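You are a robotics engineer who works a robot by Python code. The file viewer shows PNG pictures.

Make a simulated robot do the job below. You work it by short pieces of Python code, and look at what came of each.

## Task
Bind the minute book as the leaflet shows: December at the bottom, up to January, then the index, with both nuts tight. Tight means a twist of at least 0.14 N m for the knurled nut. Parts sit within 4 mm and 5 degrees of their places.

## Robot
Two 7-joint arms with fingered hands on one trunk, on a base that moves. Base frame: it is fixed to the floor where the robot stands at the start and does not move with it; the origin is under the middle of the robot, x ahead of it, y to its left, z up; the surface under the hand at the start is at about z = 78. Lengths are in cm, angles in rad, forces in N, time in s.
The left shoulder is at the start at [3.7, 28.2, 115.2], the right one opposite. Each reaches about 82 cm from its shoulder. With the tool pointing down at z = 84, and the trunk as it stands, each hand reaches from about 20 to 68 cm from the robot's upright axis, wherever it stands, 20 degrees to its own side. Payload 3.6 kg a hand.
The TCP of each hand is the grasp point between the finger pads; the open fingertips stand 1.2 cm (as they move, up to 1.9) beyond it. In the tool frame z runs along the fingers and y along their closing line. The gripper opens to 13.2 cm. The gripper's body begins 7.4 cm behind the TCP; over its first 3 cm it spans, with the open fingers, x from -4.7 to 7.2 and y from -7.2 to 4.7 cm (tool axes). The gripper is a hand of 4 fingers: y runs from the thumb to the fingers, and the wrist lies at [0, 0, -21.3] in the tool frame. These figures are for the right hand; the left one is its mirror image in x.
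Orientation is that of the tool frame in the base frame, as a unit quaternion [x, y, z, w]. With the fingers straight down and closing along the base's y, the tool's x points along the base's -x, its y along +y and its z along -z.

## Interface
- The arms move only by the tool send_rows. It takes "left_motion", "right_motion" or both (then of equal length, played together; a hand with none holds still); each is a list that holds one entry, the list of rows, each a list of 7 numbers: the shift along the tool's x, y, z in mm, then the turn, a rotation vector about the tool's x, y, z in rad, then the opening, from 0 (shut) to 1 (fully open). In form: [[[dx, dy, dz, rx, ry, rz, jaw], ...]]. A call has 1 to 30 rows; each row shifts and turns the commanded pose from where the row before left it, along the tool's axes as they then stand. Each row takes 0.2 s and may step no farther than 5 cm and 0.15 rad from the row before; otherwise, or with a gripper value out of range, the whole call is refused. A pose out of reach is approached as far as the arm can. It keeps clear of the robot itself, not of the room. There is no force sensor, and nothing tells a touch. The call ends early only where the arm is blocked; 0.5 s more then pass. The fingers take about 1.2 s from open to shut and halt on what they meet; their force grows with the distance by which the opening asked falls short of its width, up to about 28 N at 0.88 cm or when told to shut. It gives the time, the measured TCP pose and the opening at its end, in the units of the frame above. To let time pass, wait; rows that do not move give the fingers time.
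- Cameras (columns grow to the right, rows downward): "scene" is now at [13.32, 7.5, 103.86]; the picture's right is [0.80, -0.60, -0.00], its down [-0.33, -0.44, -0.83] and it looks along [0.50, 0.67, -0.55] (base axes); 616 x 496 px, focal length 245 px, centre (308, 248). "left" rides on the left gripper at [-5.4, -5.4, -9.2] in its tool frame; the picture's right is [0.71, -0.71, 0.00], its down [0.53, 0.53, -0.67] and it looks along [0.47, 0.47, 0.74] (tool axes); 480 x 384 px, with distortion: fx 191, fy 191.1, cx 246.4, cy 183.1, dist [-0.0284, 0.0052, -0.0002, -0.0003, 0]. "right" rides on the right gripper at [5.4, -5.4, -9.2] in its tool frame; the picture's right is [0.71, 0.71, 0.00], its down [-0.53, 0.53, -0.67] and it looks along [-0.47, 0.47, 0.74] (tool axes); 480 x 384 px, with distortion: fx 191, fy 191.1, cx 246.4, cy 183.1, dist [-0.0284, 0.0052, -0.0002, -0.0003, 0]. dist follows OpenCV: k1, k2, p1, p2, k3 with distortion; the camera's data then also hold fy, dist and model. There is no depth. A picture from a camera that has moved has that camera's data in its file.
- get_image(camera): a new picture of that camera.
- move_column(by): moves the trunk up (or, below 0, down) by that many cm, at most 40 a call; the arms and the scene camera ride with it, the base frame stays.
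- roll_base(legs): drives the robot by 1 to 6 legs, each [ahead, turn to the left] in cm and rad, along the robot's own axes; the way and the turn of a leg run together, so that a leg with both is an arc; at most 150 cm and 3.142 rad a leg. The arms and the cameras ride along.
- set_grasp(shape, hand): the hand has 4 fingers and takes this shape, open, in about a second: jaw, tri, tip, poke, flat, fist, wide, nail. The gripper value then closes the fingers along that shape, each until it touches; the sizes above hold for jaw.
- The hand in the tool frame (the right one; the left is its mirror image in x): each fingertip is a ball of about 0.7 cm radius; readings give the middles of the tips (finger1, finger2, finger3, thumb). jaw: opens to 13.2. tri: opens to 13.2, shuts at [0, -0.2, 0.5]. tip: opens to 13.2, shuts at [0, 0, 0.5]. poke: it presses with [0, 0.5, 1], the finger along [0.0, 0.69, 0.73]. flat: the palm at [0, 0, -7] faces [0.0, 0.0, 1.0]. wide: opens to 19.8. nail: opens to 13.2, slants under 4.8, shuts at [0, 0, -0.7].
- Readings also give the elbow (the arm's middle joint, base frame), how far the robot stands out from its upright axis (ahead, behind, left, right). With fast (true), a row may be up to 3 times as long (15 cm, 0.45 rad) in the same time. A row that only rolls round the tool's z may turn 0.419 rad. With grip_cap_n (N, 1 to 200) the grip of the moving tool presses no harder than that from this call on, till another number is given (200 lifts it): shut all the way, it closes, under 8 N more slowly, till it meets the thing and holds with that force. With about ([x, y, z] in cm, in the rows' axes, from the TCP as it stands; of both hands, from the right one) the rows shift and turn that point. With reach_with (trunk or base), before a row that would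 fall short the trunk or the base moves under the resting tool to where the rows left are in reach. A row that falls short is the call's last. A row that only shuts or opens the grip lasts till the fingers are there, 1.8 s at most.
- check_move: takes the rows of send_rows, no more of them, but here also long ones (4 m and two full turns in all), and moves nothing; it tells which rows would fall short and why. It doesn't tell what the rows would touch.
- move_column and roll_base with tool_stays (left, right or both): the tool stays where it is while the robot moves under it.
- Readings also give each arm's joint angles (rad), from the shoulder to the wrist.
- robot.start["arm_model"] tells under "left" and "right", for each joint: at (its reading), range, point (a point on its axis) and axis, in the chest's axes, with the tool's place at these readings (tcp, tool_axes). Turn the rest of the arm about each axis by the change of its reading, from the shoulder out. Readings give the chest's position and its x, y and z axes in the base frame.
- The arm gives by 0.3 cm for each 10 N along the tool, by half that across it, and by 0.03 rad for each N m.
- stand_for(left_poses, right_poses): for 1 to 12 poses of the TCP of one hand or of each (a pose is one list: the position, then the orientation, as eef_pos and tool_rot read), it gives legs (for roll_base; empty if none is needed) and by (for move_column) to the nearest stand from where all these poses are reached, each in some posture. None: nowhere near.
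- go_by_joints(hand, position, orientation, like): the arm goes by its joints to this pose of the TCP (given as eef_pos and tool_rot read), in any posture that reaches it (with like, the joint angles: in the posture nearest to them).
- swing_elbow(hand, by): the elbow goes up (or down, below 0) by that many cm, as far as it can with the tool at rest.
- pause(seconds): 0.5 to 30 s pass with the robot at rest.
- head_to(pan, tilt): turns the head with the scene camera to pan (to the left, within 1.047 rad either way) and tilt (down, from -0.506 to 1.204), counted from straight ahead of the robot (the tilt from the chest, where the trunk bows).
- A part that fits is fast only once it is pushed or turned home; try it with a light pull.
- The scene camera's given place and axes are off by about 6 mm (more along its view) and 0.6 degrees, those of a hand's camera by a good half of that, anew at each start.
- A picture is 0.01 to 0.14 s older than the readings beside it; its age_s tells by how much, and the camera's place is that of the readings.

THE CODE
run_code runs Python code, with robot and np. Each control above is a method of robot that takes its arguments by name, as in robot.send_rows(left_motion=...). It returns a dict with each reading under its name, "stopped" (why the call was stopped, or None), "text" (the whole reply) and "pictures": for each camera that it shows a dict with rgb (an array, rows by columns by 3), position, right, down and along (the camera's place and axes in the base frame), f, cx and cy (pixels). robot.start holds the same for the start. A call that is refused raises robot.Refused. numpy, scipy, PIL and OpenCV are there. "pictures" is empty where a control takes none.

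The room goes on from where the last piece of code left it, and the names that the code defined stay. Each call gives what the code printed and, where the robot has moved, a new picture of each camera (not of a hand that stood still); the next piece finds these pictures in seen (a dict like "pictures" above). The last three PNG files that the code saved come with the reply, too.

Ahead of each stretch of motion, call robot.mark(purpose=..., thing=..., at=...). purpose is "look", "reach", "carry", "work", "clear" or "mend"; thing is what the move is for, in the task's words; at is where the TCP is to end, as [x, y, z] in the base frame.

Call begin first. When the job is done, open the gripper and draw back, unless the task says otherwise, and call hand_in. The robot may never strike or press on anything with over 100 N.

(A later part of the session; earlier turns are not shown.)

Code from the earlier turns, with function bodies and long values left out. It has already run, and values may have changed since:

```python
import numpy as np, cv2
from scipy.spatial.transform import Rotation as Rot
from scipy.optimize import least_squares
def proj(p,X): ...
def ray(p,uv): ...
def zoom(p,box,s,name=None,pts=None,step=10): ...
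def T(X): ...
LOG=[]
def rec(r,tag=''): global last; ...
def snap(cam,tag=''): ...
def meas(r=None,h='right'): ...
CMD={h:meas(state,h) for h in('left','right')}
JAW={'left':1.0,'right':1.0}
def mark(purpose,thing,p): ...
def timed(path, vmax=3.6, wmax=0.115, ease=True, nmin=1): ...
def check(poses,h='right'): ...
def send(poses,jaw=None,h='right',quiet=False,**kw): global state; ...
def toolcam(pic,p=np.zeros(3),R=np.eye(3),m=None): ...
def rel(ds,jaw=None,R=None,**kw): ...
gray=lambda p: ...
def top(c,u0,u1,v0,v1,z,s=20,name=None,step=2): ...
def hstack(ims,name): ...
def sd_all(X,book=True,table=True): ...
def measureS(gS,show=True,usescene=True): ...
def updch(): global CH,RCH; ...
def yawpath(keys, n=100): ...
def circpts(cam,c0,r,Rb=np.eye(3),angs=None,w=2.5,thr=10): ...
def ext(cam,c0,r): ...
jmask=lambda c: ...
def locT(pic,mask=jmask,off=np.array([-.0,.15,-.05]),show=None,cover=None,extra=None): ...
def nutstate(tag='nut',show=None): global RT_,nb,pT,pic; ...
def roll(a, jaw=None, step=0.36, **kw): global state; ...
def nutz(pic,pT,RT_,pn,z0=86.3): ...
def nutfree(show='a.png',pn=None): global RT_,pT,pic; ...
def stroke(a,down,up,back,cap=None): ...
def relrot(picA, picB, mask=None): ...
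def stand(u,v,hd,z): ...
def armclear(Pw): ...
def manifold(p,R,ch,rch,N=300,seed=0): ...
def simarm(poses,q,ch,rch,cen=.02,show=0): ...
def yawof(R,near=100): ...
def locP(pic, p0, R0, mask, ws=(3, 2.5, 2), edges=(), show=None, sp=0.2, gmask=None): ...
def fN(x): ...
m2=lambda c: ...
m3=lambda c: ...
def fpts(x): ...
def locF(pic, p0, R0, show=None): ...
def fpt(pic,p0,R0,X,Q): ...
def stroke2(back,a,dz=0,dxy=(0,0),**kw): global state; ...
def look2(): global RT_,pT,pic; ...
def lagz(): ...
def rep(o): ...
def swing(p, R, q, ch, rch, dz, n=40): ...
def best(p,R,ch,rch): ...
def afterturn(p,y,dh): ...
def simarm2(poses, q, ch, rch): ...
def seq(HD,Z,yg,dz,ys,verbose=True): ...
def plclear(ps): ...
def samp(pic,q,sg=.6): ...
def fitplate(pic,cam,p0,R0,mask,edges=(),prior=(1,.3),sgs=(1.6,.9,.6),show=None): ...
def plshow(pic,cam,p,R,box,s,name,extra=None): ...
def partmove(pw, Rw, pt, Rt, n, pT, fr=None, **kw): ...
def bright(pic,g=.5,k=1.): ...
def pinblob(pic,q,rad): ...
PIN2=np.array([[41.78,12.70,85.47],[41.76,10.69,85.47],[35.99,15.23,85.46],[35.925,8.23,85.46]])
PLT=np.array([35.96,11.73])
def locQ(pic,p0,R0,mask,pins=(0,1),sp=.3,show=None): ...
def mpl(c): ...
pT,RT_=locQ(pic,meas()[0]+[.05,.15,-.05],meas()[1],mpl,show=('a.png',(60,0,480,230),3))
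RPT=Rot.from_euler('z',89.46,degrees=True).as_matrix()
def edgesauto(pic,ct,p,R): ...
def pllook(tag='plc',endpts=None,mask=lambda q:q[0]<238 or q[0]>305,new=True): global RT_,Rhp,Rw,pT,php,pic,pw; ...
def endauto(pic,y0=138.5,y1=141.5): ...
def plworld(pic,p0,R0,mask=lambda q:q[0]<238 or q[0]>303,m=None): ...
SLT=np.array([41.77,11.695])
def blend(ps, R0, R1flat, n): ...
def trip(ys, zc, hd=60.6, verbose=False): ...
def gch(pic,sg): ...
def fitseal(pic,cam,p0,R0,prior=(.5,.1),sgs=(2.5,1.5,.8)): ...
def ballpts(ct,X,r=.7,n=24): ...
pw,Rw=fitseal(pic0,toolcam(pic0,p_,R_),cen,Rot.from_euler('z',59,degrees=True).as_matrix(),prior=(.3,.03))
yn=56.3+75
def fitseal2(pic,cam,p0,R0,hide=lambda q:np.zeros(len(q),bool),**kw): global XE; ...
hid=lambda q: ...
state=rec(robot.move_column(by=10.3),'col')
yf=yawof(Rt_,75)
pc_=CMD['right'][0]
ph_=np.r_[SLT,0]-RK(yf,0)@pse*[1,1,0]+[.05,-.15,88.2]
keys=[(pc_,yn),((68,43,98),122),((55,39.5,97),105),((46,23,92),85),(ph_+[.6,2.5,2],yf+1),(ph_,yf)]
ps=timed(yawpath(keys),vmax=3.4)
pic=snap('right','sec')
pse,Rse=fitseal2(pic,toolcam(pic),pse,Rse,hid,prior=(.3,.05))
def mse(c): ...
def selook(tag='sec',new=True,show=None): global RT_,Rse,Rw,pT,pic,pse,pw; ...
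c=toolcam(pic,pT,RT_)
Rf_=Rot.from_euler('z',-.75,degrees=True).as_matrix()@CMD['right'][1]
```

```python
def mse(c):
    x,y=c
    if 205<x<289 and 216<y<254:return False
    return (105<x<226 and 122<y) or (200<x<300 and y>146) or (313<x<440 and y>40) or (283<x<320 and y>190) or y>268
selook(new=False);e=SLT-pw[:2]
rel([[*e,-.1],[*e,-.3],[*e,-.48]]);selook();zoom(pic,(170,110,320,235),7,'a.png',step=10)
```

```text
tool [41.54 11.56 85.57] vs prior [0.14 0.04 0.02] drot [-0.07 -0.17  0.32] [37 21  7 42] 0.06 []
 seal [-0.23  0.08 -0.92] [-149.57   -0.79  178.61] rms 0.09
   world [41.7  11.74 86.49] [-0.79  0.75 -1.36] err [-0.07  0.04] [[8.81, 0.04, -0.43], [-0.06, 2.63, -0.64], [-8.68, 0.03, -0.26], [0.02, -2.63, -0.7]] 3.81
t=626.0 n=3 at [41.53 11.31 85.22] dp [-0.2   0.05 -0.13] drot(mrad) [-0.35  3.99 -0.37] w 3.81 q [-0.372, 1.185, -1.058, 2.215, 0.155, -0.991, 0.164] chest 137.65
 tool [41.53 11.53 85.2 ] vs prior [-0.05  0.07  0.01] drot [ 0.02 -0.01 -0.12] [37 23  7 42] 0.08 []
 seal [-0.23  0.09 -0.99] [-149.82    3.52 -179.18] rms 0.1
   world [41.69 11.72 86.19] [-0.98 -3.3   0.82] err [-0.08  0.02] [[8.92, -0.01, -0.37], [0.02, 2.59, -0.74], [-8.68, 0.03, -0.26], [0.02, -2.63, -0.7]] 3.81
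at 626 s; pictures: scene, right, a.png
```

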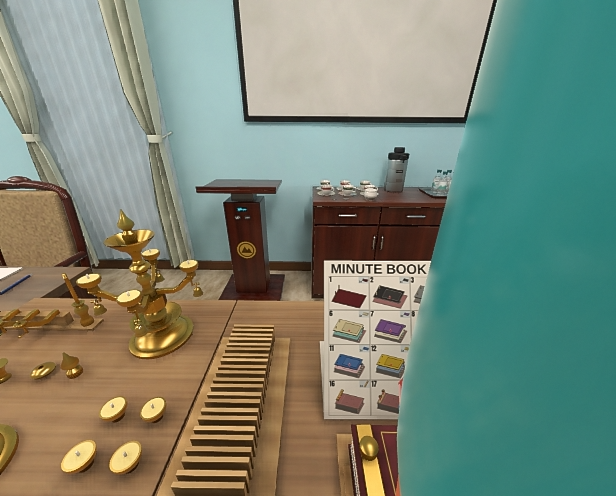

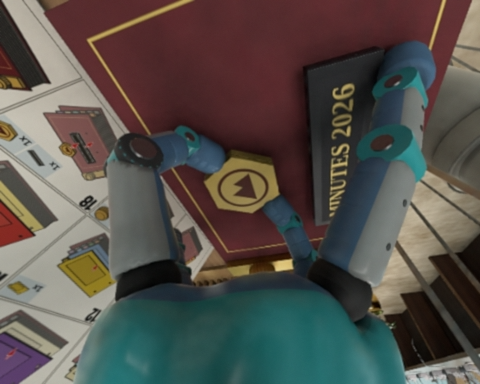

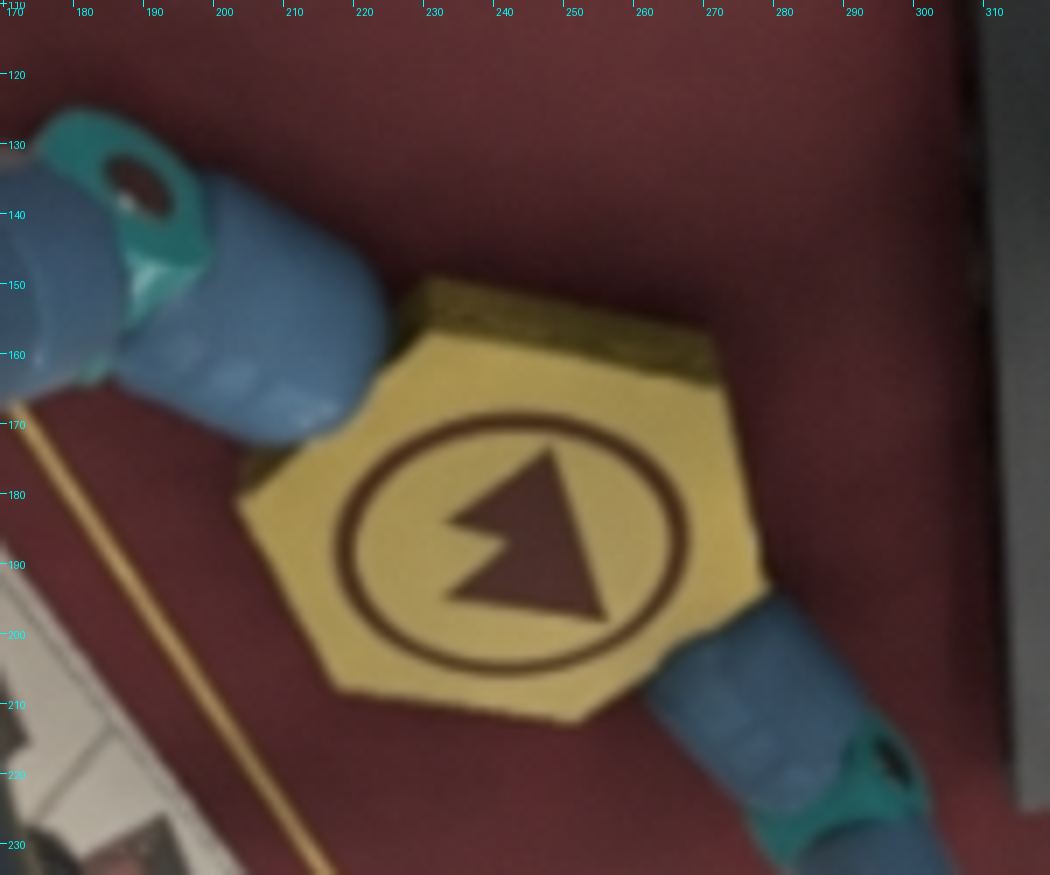

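```python
rel([[.13,-.02,0],[.14,-.02,-.2]]);selook();zoom(pic,(170,110,320,235),7,'a.png',step=10)
```

```text
t=626.9 n=2 at [41.72 11.29 84.93] dp [-0.16  0.05 -0.22] drot(mrad) [-0.17  1.99  1.45] w 3.71 q [-0.368, 1.185, -1.059, 2.204, 0.161, -0.984, 0.161] chest 137.65
 tool [41.6  11.52 84.95] vs prior [-0.17  0.09  0.05] drot [-0.11 -0.13 -0.51] [37 22  6 42] 0.06 []
 seal [-0.26  0.09 -0.97] [-150.14    0.32 -179.41] rms 0.1
   world [41.79 11.73 85.93] [-0.95 -0.33  0.47] err [0.02 0.03] [[8.92, -0.01, -0.37], [-0.03, 2.5, -0.65], [-8.78, -0.01, -0.29], [-0.01, -2.44, -0.65]] 3.71
at 627 s; pictures: scene, a.png
```

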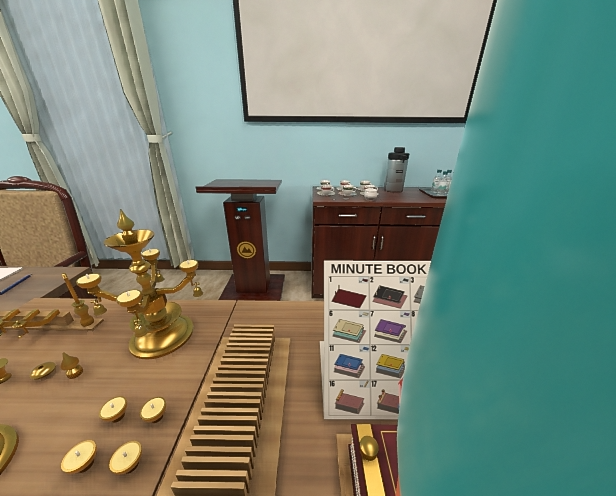

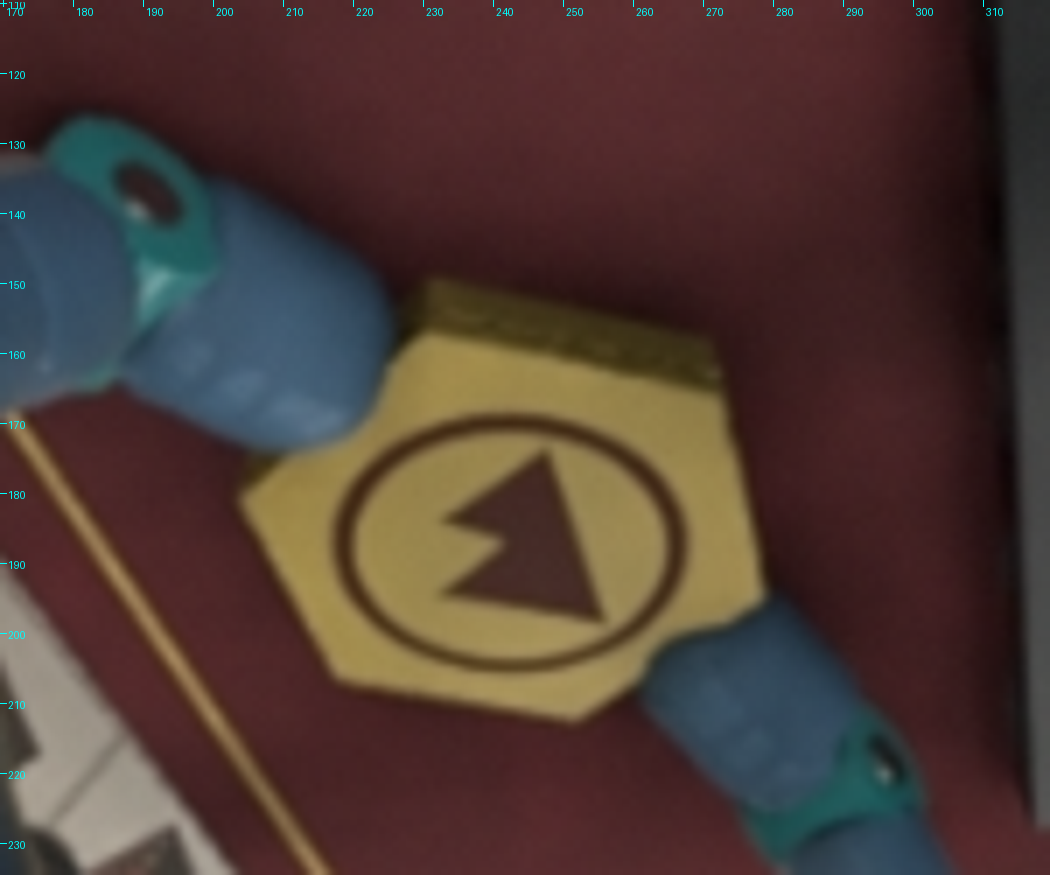

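```python
mark('work','press the seal home and try it',meas()[0])
rel([[0,0,0],[0,0,-.3],[0,0,-.6]],grip_cap_n=8);selook()
rel([[0,0,.5],[0,0,.95]]);selook();zoom(pic,(170,110,320,235),7,'a.png',step=10)
```

```text
t=628.0 n=3 at [41.54 11.4  84.61] dp [-0.33  0.16  0.06] drot(mrad) [-5.2  13.6  -0.37] w 3.52 q [-0.361, 1.18, -1.063, 2.194, 0.178, -0.977, 0.152] chest 137.65
 tool [41.51 11.56 84.73] vs prior [-0.08  0.01  0.15] drot [-0.19  0.04 -0.42] [26 22  6 39] 0.08 []
 seal [-0.3   0.06 -1.22] [-149.92    0.25 -179.08] rms 0.11
   world [41.77 11.77 85.95] [-1.18  0.56  0.42] err [-0.    0.07] [[8.81, -0.05, -0.32], [0.03, 2.24, -0.93], [-8.47, 0.01, 0.0], [0.03, -2.15, -0.85]] 3.52
t=628.9 n=2 at [41.62 11.44 85.33] dp [-0.26  0.2  -0.17] drot(mrad) [-5.03 11.6  -3.01] w 3.28 q [-0.37, 1.194, -1.056, 2.22, 0.173, -0.988, 0.164] chest 137.65
 tool [41.36 11.61 85.41] vs prior [-0.31  0.03  0.11] drot [-0.03  0.11 -1.26] [35 24  7 41] 0.07 []
 seal [-0.23  0.05 -1.08] [-149.67    0.44 -178.53] rms 0.12
   world [41.55 11.77 86.49] [-2.43  0.33  1.13] err [-0.22  0.07] [[8.29, 0.05, 0.02], [-0.06, 2.13, -0.79], [-7.66, -0.09, 0.3], [0.03, -2.15, -0.85]] 3.28
at 629 s; pictures: scene, right, a.png
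```

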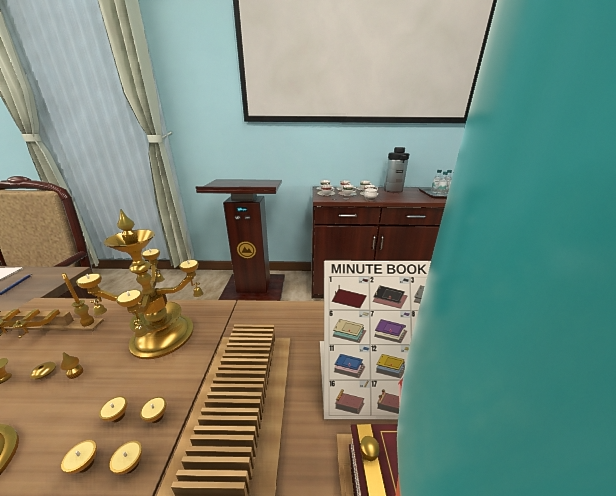

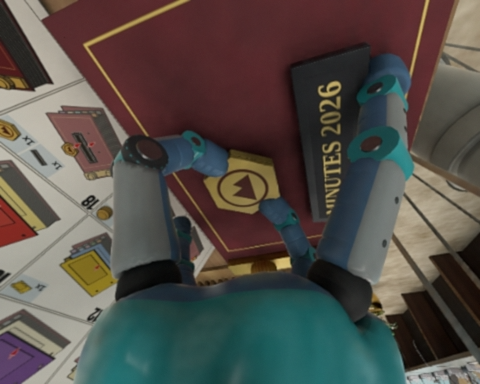

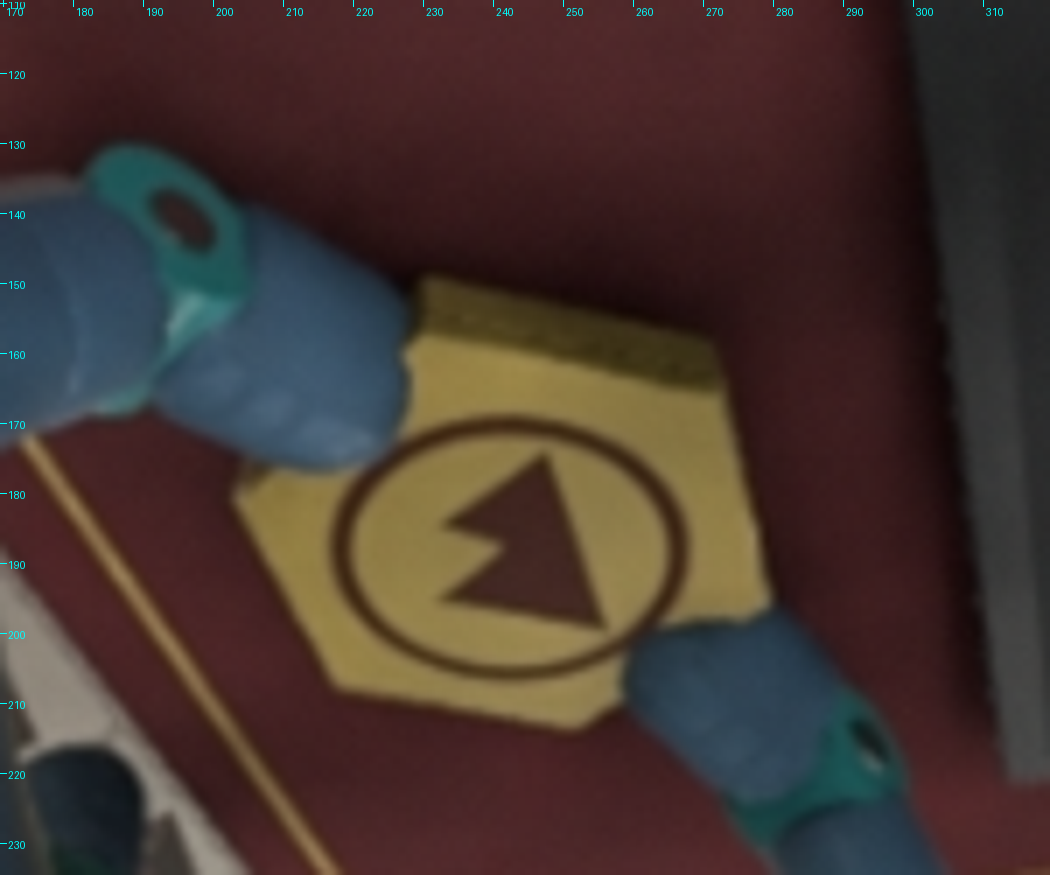

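```python
ids=[i for i,(t,r) in enumerate(LOG) if t=='sec'];print(ids)
def lastmeas(i):
    while 'right_eef_pos' not in LOG[i][1]:i-=1
    return meas(LOG[i][1])
def bgpose(picA,pA,RA,picB,pB,RB_):
    g1,g2=gray(picA),gray(picB);mk=np.zeros(g1.shape,np.uint8);mk[95:340,8:100]=255;mk[130:330,420:-8]=255
    g2=np.clip(g2*(np.median(g1[mk>0])/np.median(g2[mk>0])),0,255).astype(np.uint8)
    F=cv2.goodFeaturesToTrack(g1,300,.02,5,mask=mk)[:,0];f,st,er=cv2.calcOpticalFlowPyrLK(g1,g2,F,None,winSize=(13,13),maxLevel=2);ok=(st[:,0]==1)&(er[:,0]<12)
    c=toolcam(picA,pA,RA);d=ray(c,F[ok]);d/=np.linalg.norm(d,axis=1)[:,None];s=np.full(len(d),90.)
    for t in np.arange(90,3,-.25):
        X=c['position']+d*t;s[(sd_all(X,book=False)<0)|(X[:,2]<0)]=t
    X=c['position']+d*s[:,None]
    o=least_squares(lambda x:np.r_[((proj(toolcam(picB,pB+x[:3],Rot.from_rotvec(x[3:]).as_matrix()@RB_),X)-f[ok])/.3).ravel(),x[:3]/.1,x[3:]/.02],np.zeros(6),loss='soft_l1')
    return o.x[:3].round(2),np.degrees(o.x[3:]).round(2),int(ok.sum()),np.median(np.abs(o.fun)).round(2)
P_=[LOG[i][1]['pictures']['right'] for i in ids]
for k in range(3,len(ids)):print(k,bgpose(P_[2],*lastmeas(ids[2]),P_[k],*lastmeas(ids[k])))
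sc1=LOG[[i for i,(t,r) in enumerate(LOG) if t=='plh' and 'scene' in r['pictures']][0]][1]['pictures']['scene'];sc2=snap('scene','sec')
hstack([zoom(s,(320,405,410,496),7,step=10) for s in(sc1,sc2)],'a.png');hstack([zoom(P_[2],(0,0,480,300),1.9,step=40),zoom(P_[-1],(0,0,480,300),1.9,step=40)],'b.png')
```

```text
[594, 596, 598, 600, 602, 604, 606]
3 (array([-0.07,  0.02, -0.03]), array([ 0.18, -0.03,  0.04]), 116, np.float64(0.27))
4 (array([-0.04,  0.02,  0.05]), array([ 0.03,  0.17, -0.12]), 114, np.float64(0.42))
5 (array([-0.05, -0.08,  0.17]), array([-0.01,  0.31, -0.1 ]), 100, np.float64(0.53))
6 (array([-0.09, -0.06,  0.07]), array([ 0.1 ,  0.07, -0.23]), 112, np.float64(0.38))
at 629 s; pictures: a.png, b.png
```

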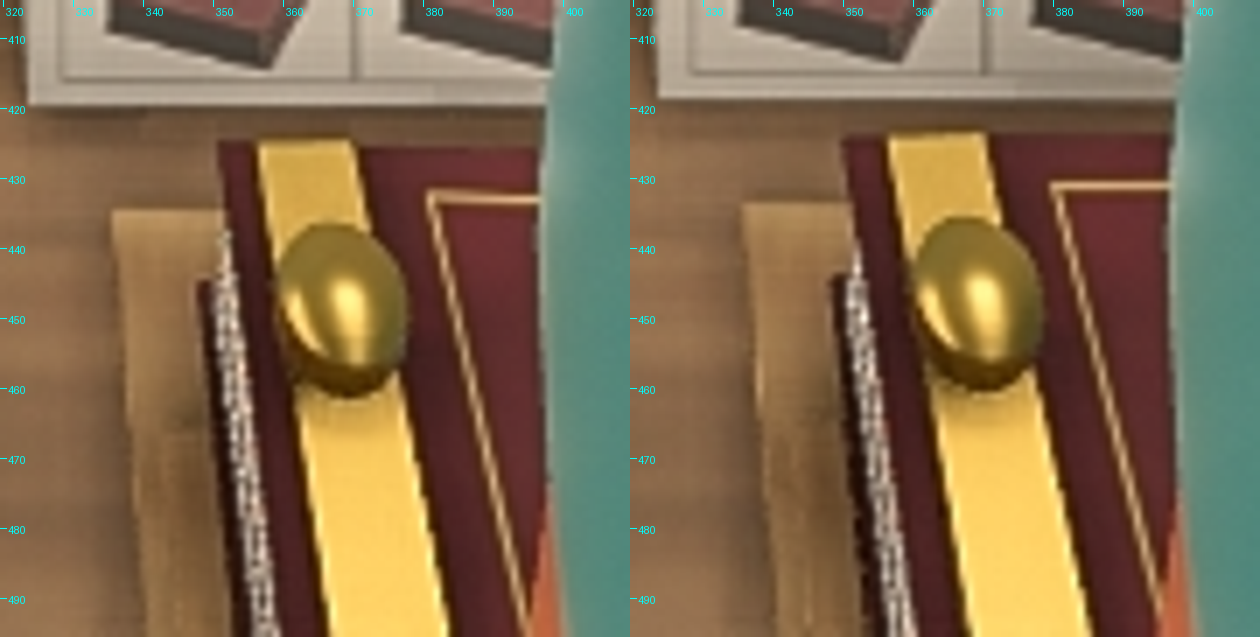

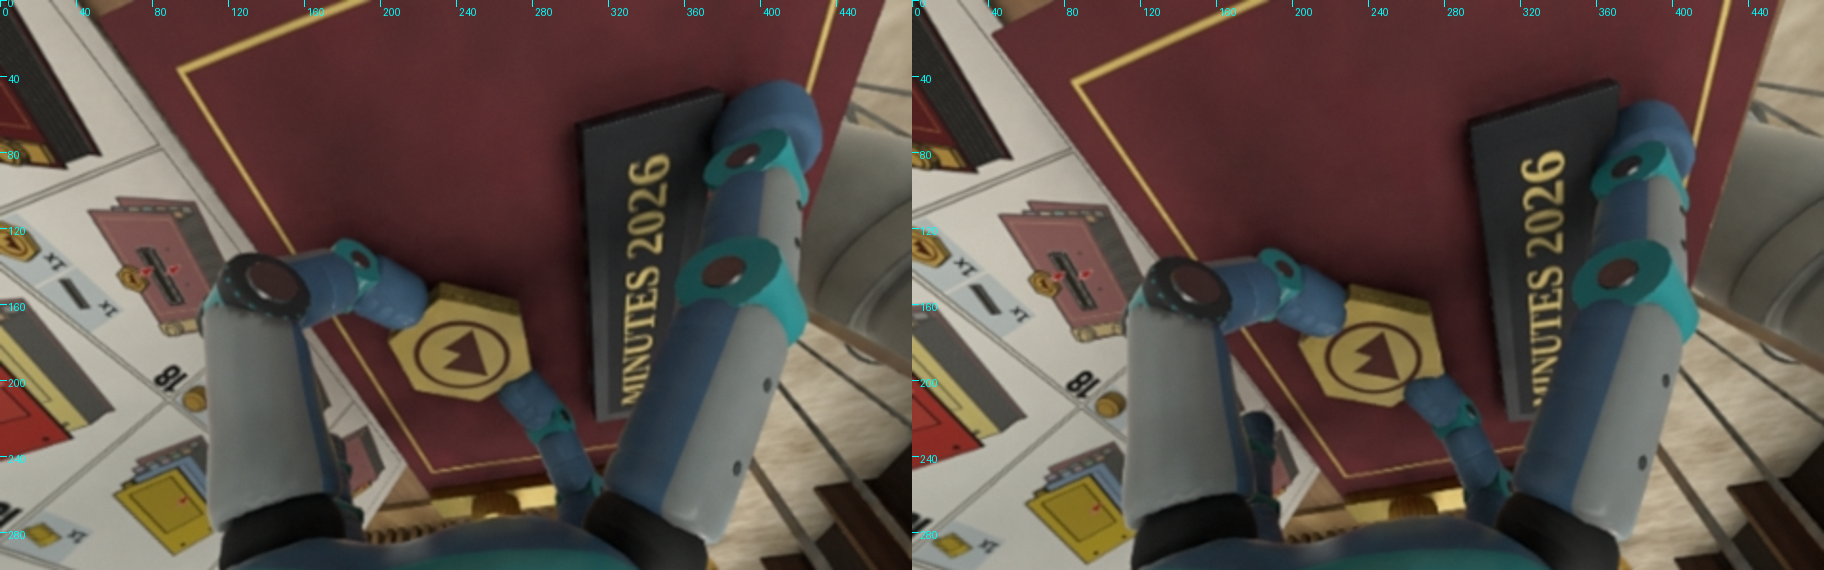

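```python
mark('mend','seat the seal on its pins again',meas()[0])
rel([[0,0,0],[0,0,0]],grip_cap_n=2.5);selook();zoom(pic,(170,110,320,235),7,'a.png',step=10)
```

```text
t=630.1 n=2 at [41.76 11.32 85.33] dp [-0.12  0.09 -0.17] drot(mrad) [-4.68  7.62  1.45] w 3.09 q [-0.368, 1.196, -1.056, 2.217, 0.169, -0.986, 0.161] chest 137.65
 tool [41.48 11.48 85.31] vs prior [-0.33  0.01  0.01] drot [ 0.02  0.03 -1.45] [34 26  6 43] 0.08 []
 seal [-0.19  0.04 -1.  ] [-149.85    0.91 -179.18] rms 0.1
   world [41.64 11.61 86.31] [-2.18 -0.45  0.57] err [-0.13 -0.09] [[8.23, -0.04, 0.07], [-0.05, 2.14, -0.67], [-8.05, -0.02, 0.1], [0.06, -2.27, -0.66]] 3.09
at 630 s; pictures: scene, a.png
```

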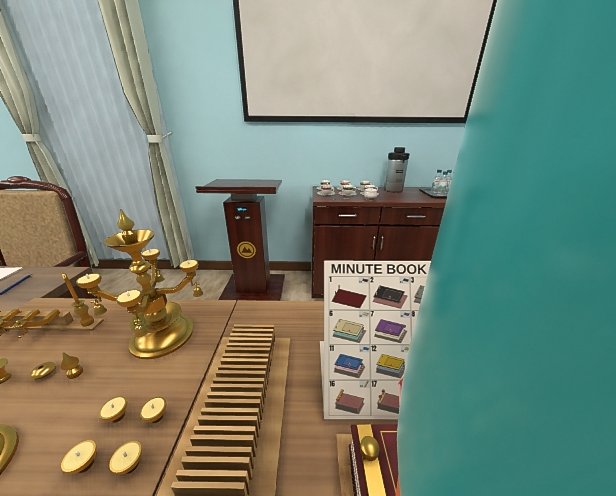

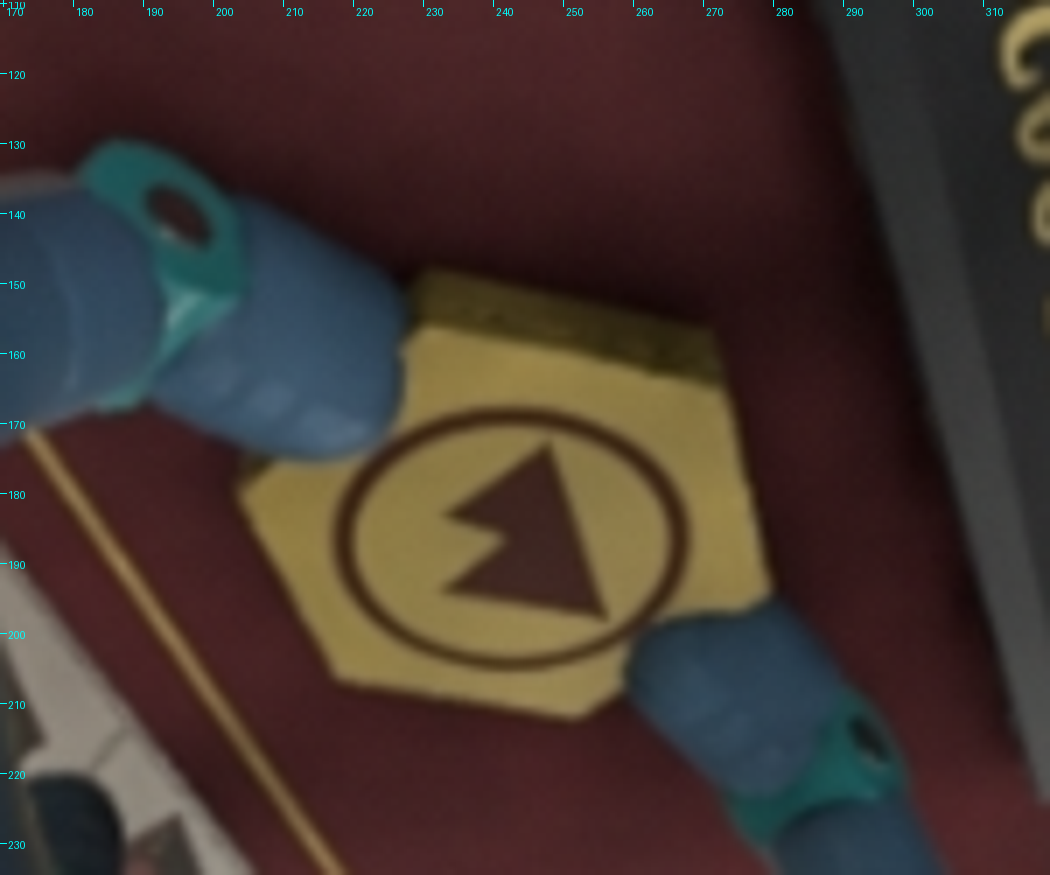

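```python
zoom(bright(pic,.7,1.2),(200,20,460,260),5,'a.png',step=20)
c=toolcam(pic,pT,RT_);hstack([top(toolcam(P_[-1],*locQ(P_[-1],lastmeas(ids[-1])[0],lastmeas(ids[-1])[1],mse,pins=())),31,45,3,20,86.06,s=38,step=1),top(c,31,45,3,20,86.06,s=38,step=1)],'b.png')
```

```text
tool [41.36 11.61 85.41] vs prior [-0.26  0.18  0.08] drot [-0.03  0.11 -1.26] [35 24  7 41] 0.08 []
at 630 s; pictures: a.png, b.png
```

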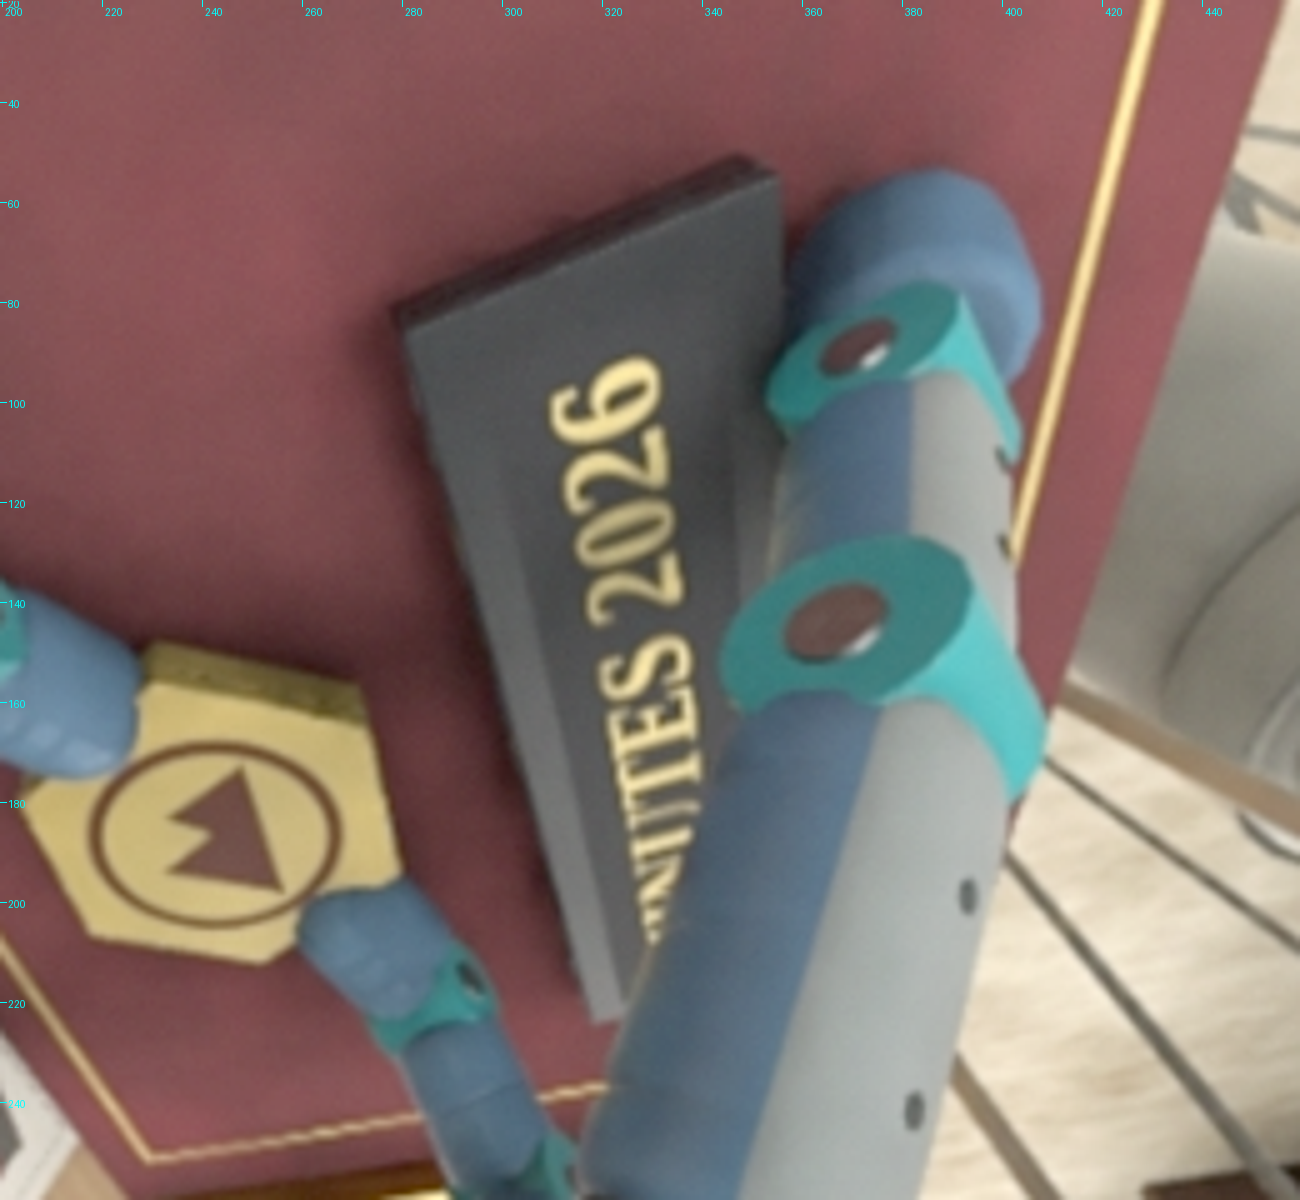

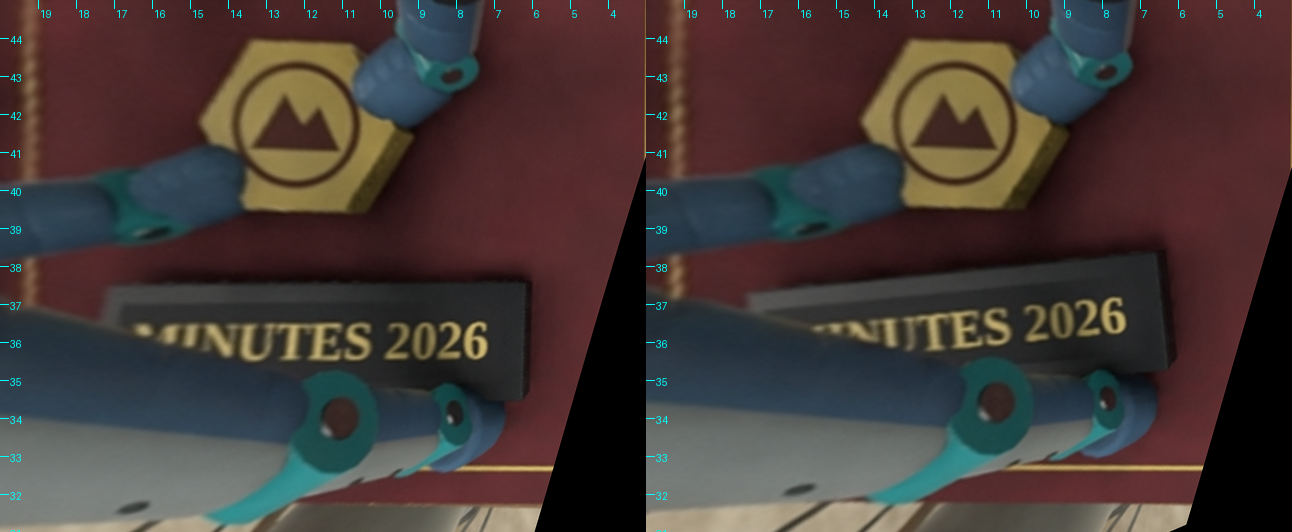

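```python
Rf_=Rot.from_euler('z',1.3,degrees=True).as_matrix()@CMD['right'][1]
rel([[.13,.1,-.03],[.14,.1,-.25]],R=Rf_,grip_cap_n=2);selook();zoom(bright(pic,.7,1.2),(180,20,460,260),4,'a.png',step=20)
```

```text
t=631.0 n=2 at [41.86 11.38 85.08] dp [-0.16  0.05 -0.17] drot(mrad) [-0.2   1.99 -3.36] w 3.21 q [-0.361, 1.19, -1.063, 2.21, 0.164, -0.986, 0.145] chest 137.65
 tool [41.51 11.53 85.08] vs prior [-0.39 -0.    0.03] drot [-0.18 -0.06 -1.39] [36 23  7 41] 0.07 []
 seal [-0.19  0.01 -1.23] [-149.78    0.74 -179.02] rms 0.1
   world [41.68 11.64 86.31] [-1.16 -0.69  0.79] err [-0.09 -0.06] [[8.94, 0.0, -0.39], [-0.05, 2.14, -0.67], [-9.0, 0.0, -0.41], [0.06, -2.27, -0.66]] 3.21
at 631 s; pictures: scene, a.png
```

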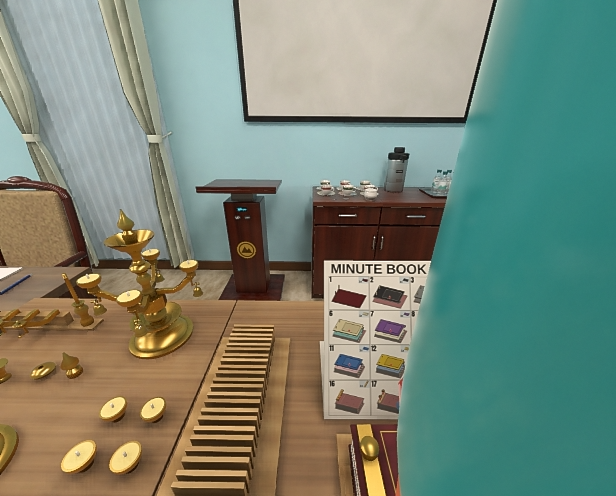

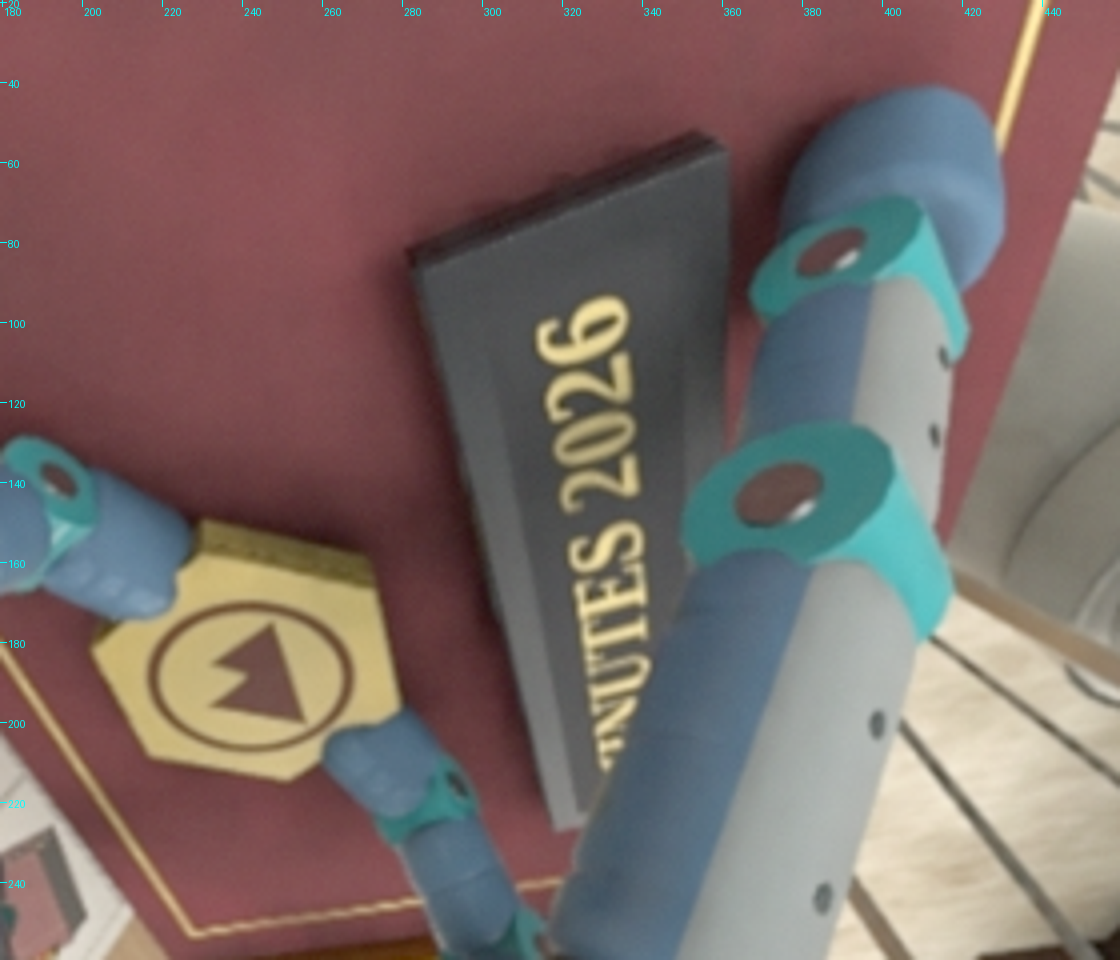

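```python
rel([[.13,.12,.04]]);selook();zoom(pic,(170,110,320,235),7,'a.png',step=10)
```

```text
t=631.7 n=1 at [41.99 11.54 85.15] dp [-0.15  0.08 -0.14] drot(mrad) [-0.2   1.99 -3.36] w 3.18 q [-0.36, 1.192, -1.061, 2.208, 0.169, -0.984, 0.143] chest 137.65
 tool [41.64 11.63 85.06] vs prior [-0.41 -0.06 -0.06] drot [-0.1   0.02 -1.42] [36 19  6 43] 0.06 []
 seal [-0.18  0.06 -1.14] [-149.98    1.05  179.33] rms 0.1
   world [41.77 11.77 86.2 ] [-0.99 -0.91 -0.77] err [-0.    0.08] [[8.94, 0.0, -0.39], [-0.05, 2.14, -0.67], [-9.0, 0.0, -0.41], [0.06, -2.27, -0.66]] 3.18
at 632 s; pictures: scene, a.png
```

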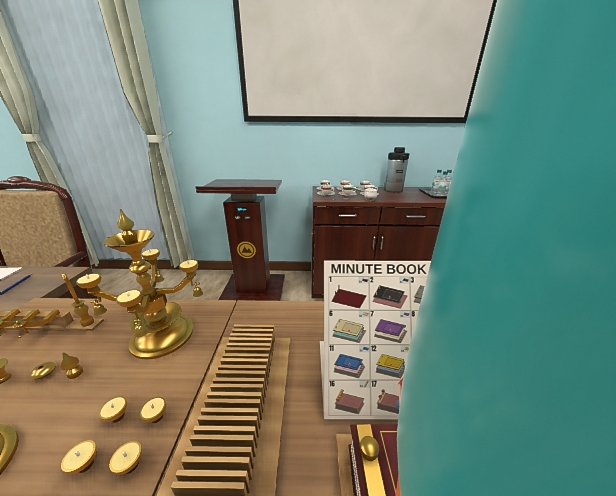

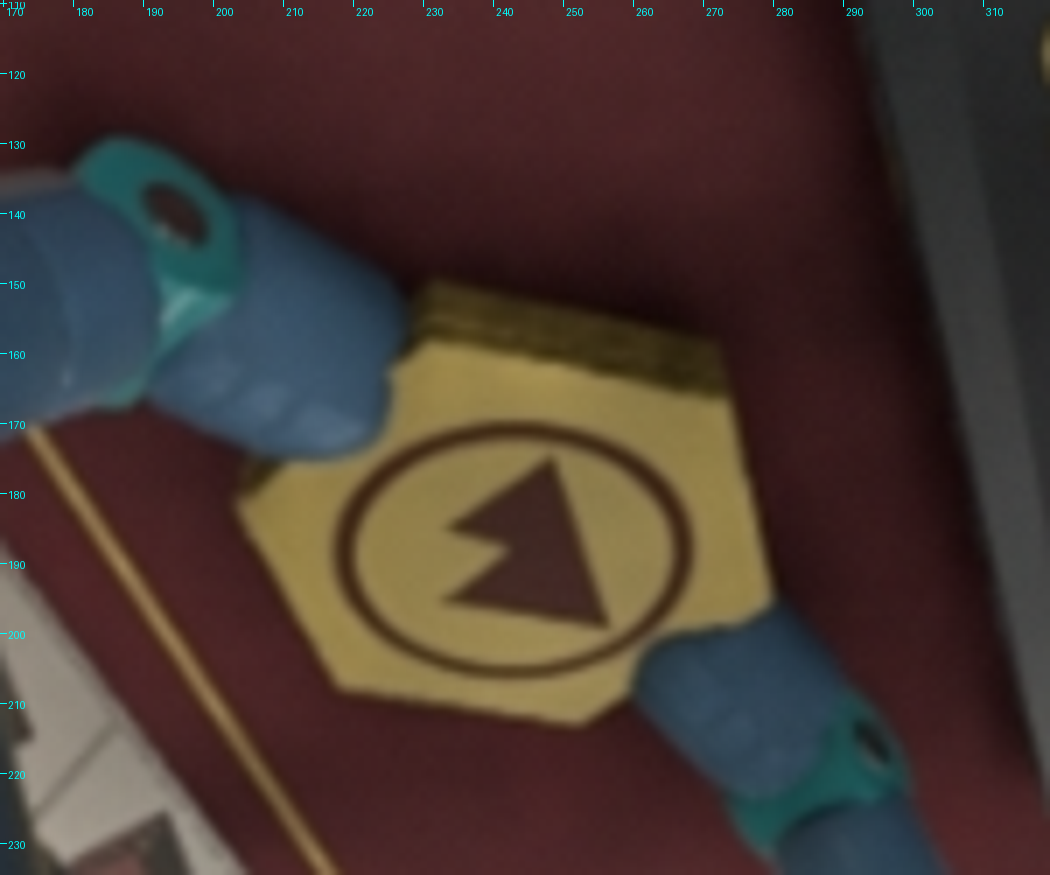

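```python
rel([[0,-.02,-.2]]);selook()
rel([[0,0,0]],jaw=[4.75/13.2]);selook();zoom(pic,(170,110,320,235),7,'a.png',step=10)
```

```text
t=632.4 n=1 at [41.93 11.56 84.9 ] dp [-0.22  0.12 -0.19] drot(mrad) [-2.78  7.76 -3.36] w 3.26 q [-0.356, 1.187, -1.063, 2.203, 0.173, -0.984, 0.141] chest 137.65
 tool [41.7  11.75 84.79] vs prior [-0.28  0.04 -0.08] drot [ 0.37 -0.08 -1.03] [36  0  0 42] 0.06 []
 seal [-0.18  0.04 -1.17] [-149.74    0.62 -179.95] rms 0.09
   world [41.84 11.86 85.96] [-0.85 -0.25  0.26] err [0.07 0.17] [[8.98, 0.01, -0.36], [-0.05, 2.14, -0.67], [-8.98, -0.01, -0.45], [0.06, -2.27, -0.66]] 3.26
t=633.7 n=1 at [41.96 11.58 84.9 ] dp [-0.19  0.14 -0.19] drot(mrad) [-0.2   1.99 -3.36] w 4.81 q [-0.358, 1.187, -1.063, 2.203, 0.168, -0.984, 0.143] chest 137.65
 tool [41.63 11.68 84.91] vs prior [-0.38 -0.05  0.04] drot [-0.12 -0.08 -1.37] [38 18  4 43] 0.07 []
 seal [-0.18  0.04 -1.  ] [-149.94    0.55 -179.37] rms 0.09
   world [41.76 11.81 85.92] [-0.98 -0.51  0.49] err [-0.01  0.11] [[9.58, 0.01, -0.94], [-0.05, 2.98, -0.66], [-9.45, 0.03, -0.75], [0.07, -3.26, -0.72]] 4.81
at 634 s; pictures: scene, right, a.png
```

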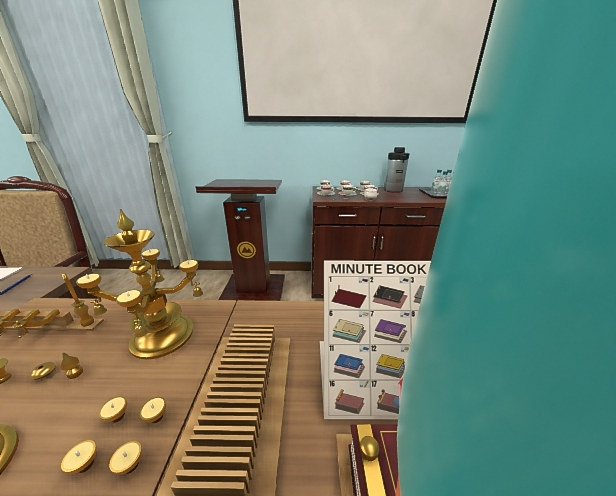

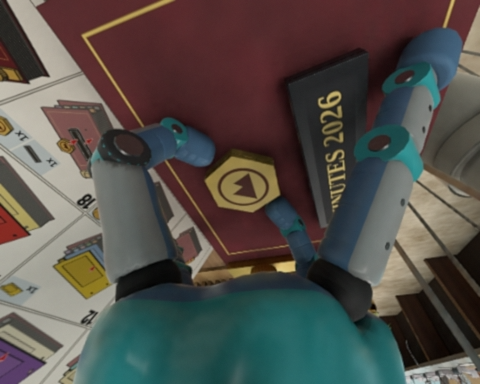

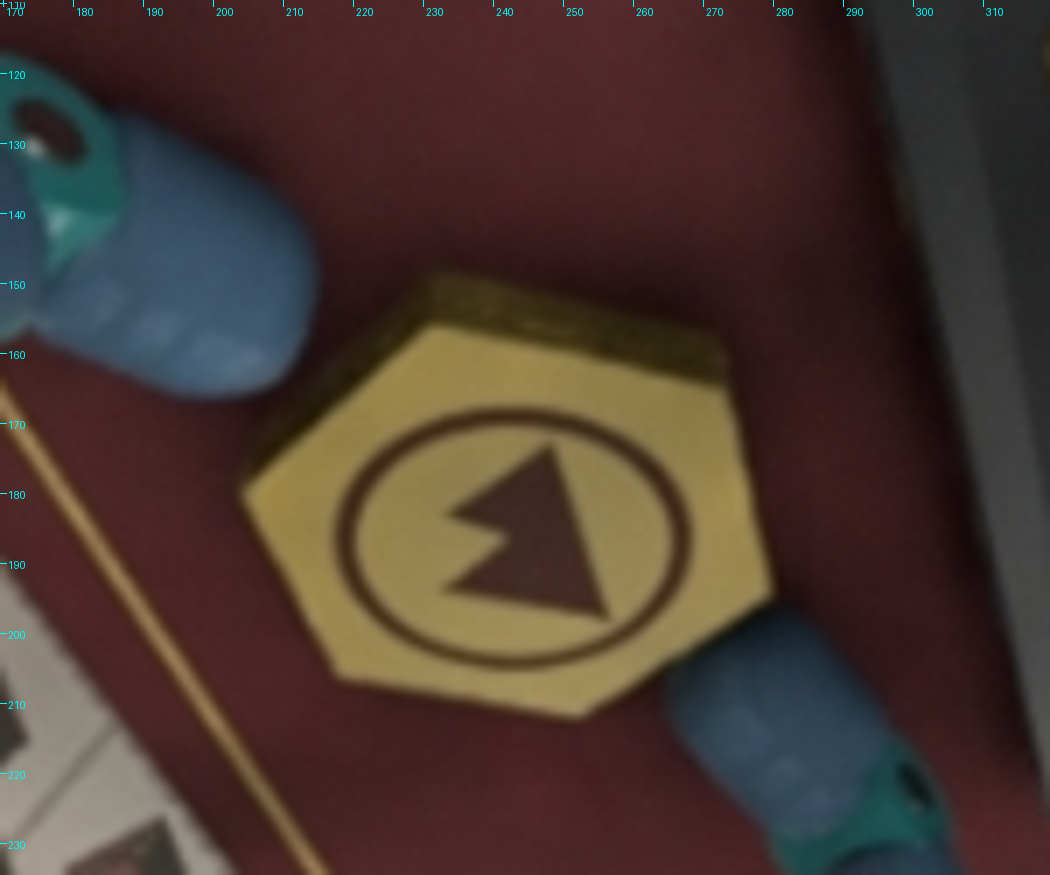

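```python
c=toolcam(pic,pT,RT_);piv=np.r_[PIN2[2][:2],86.06]
Rg0=Rot.from_euler('ZY',[96,3],degrees=True).as_matrix();pg0=piv-Rg0@np.array([3.5,0,0])
pp,Rp=fitplate(pic,c,pg0,Rg0,lambda q:q[0]>352-(q[1]-160)*.3*(q[1]>160) or q[1]>200,prior=(.2,.05),sgs=(2.5,1.6,.9,.6))
print('holes',pp+np.array([[3.5,0,-.75],[-3.5,0,-.75]])@Rp.T,PIN2[2:])
plshow(pic,c,pp,Rp,(260,30,420,240),5,'a.png')
```

```text
plate [36.37 11.86 86.2 ] yaw,pitch,roll [95.73  1.82 -0.53] rms 0.47 4508 []
holes [[36.03 15.31 85.34]
 [36.73  8.35 85.56]] [[35.99 15.23 85.46]
 [35.92  8.23 85.46]]
at 634 s; pictures: a.png
```

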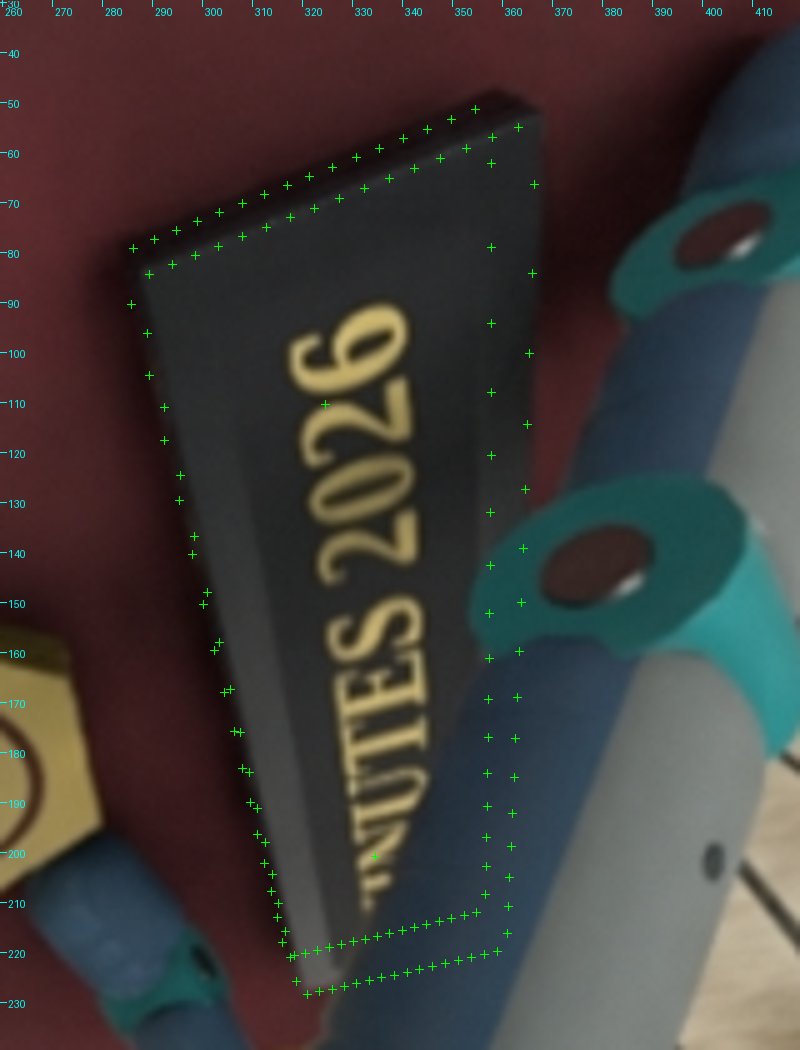

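```python
pc_,Rc_=CMD['right'];p_,R_=meas()
def cov2cmd(X,pT,RT_):
    # cover-frame point -> commanded position, by the present hand fix
    pc,Rc=CMD['right'];p,R=meas();a=Rot.from_matrix(R@RT_.T).as_rotvec()[2];return pc+Rot.from_euler('z',a).apply(np.array(X,float)-pT)
P1=pp+Rp@np.array([-2.5,.25,0]);print(P1)
tg=cov2cmd(np.r_[P1[:2],88.9],pT,RT_);yh=yawof(Rc_,75)
mark('mend','slide the title plate back onto its pin',np.r_[tg[:2],87.3])
ps=timed(yawpath([(pc_,yh),(pc_+[0,0,1.6],yh),((pc_+tg)/2+[0,0,1.4],yh),(tg,yh)]),vmax=2.2);print(check(ps));send(ps)
state=rec(robot.set_grasp(shape='jaw',hand='right'),'grasp');JAW['right']=1.
picO=snap('right','plo');pO=meas()
rel([[0,0,-.15*k] for k in range(1,7)],jaw=list(np.linspace(1,.5/13.2,7)[1:]),grip_cap_n=20);print(state['right_fingertips'])
pic=snap('right','plt');zoom(pic,(60,0,480,300),3,'a.png',step=20);zoom(picO,(60,0,480,300),3,'b.png',step=20)
```

```text
[36.37  9.34 86.27]
every row is in reach
t=635.1 n=5 at [36.81  8.96 88.87] dp [-0.14 -0.01 -0.21] drot(mrad) [-0.2   1.99 -3.36] w 4.81 q [-0.504, 1.178, -1.091, 2.37, -0.024, -1.112, 0.211] chest 137.65
t=637.7 n=6 at [36.91  8.96 87.93] dp [-0.04 -0.02 -0.25] drot(mrad) [-0.2   1.99 -3.36] w 3.38 q [-0.496, 1.159, -1.093, 2.334, -0.021, -1.093, 0.206] chest 137.65
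[[2.06, 0.01, 0.57], [0.0, 1.93, 0.59], [-1.94, 0.07, 0.58], [-0.03, -2.92, 0.49]]
at 638 s; pictures: scene, right, a.png, b.png
```

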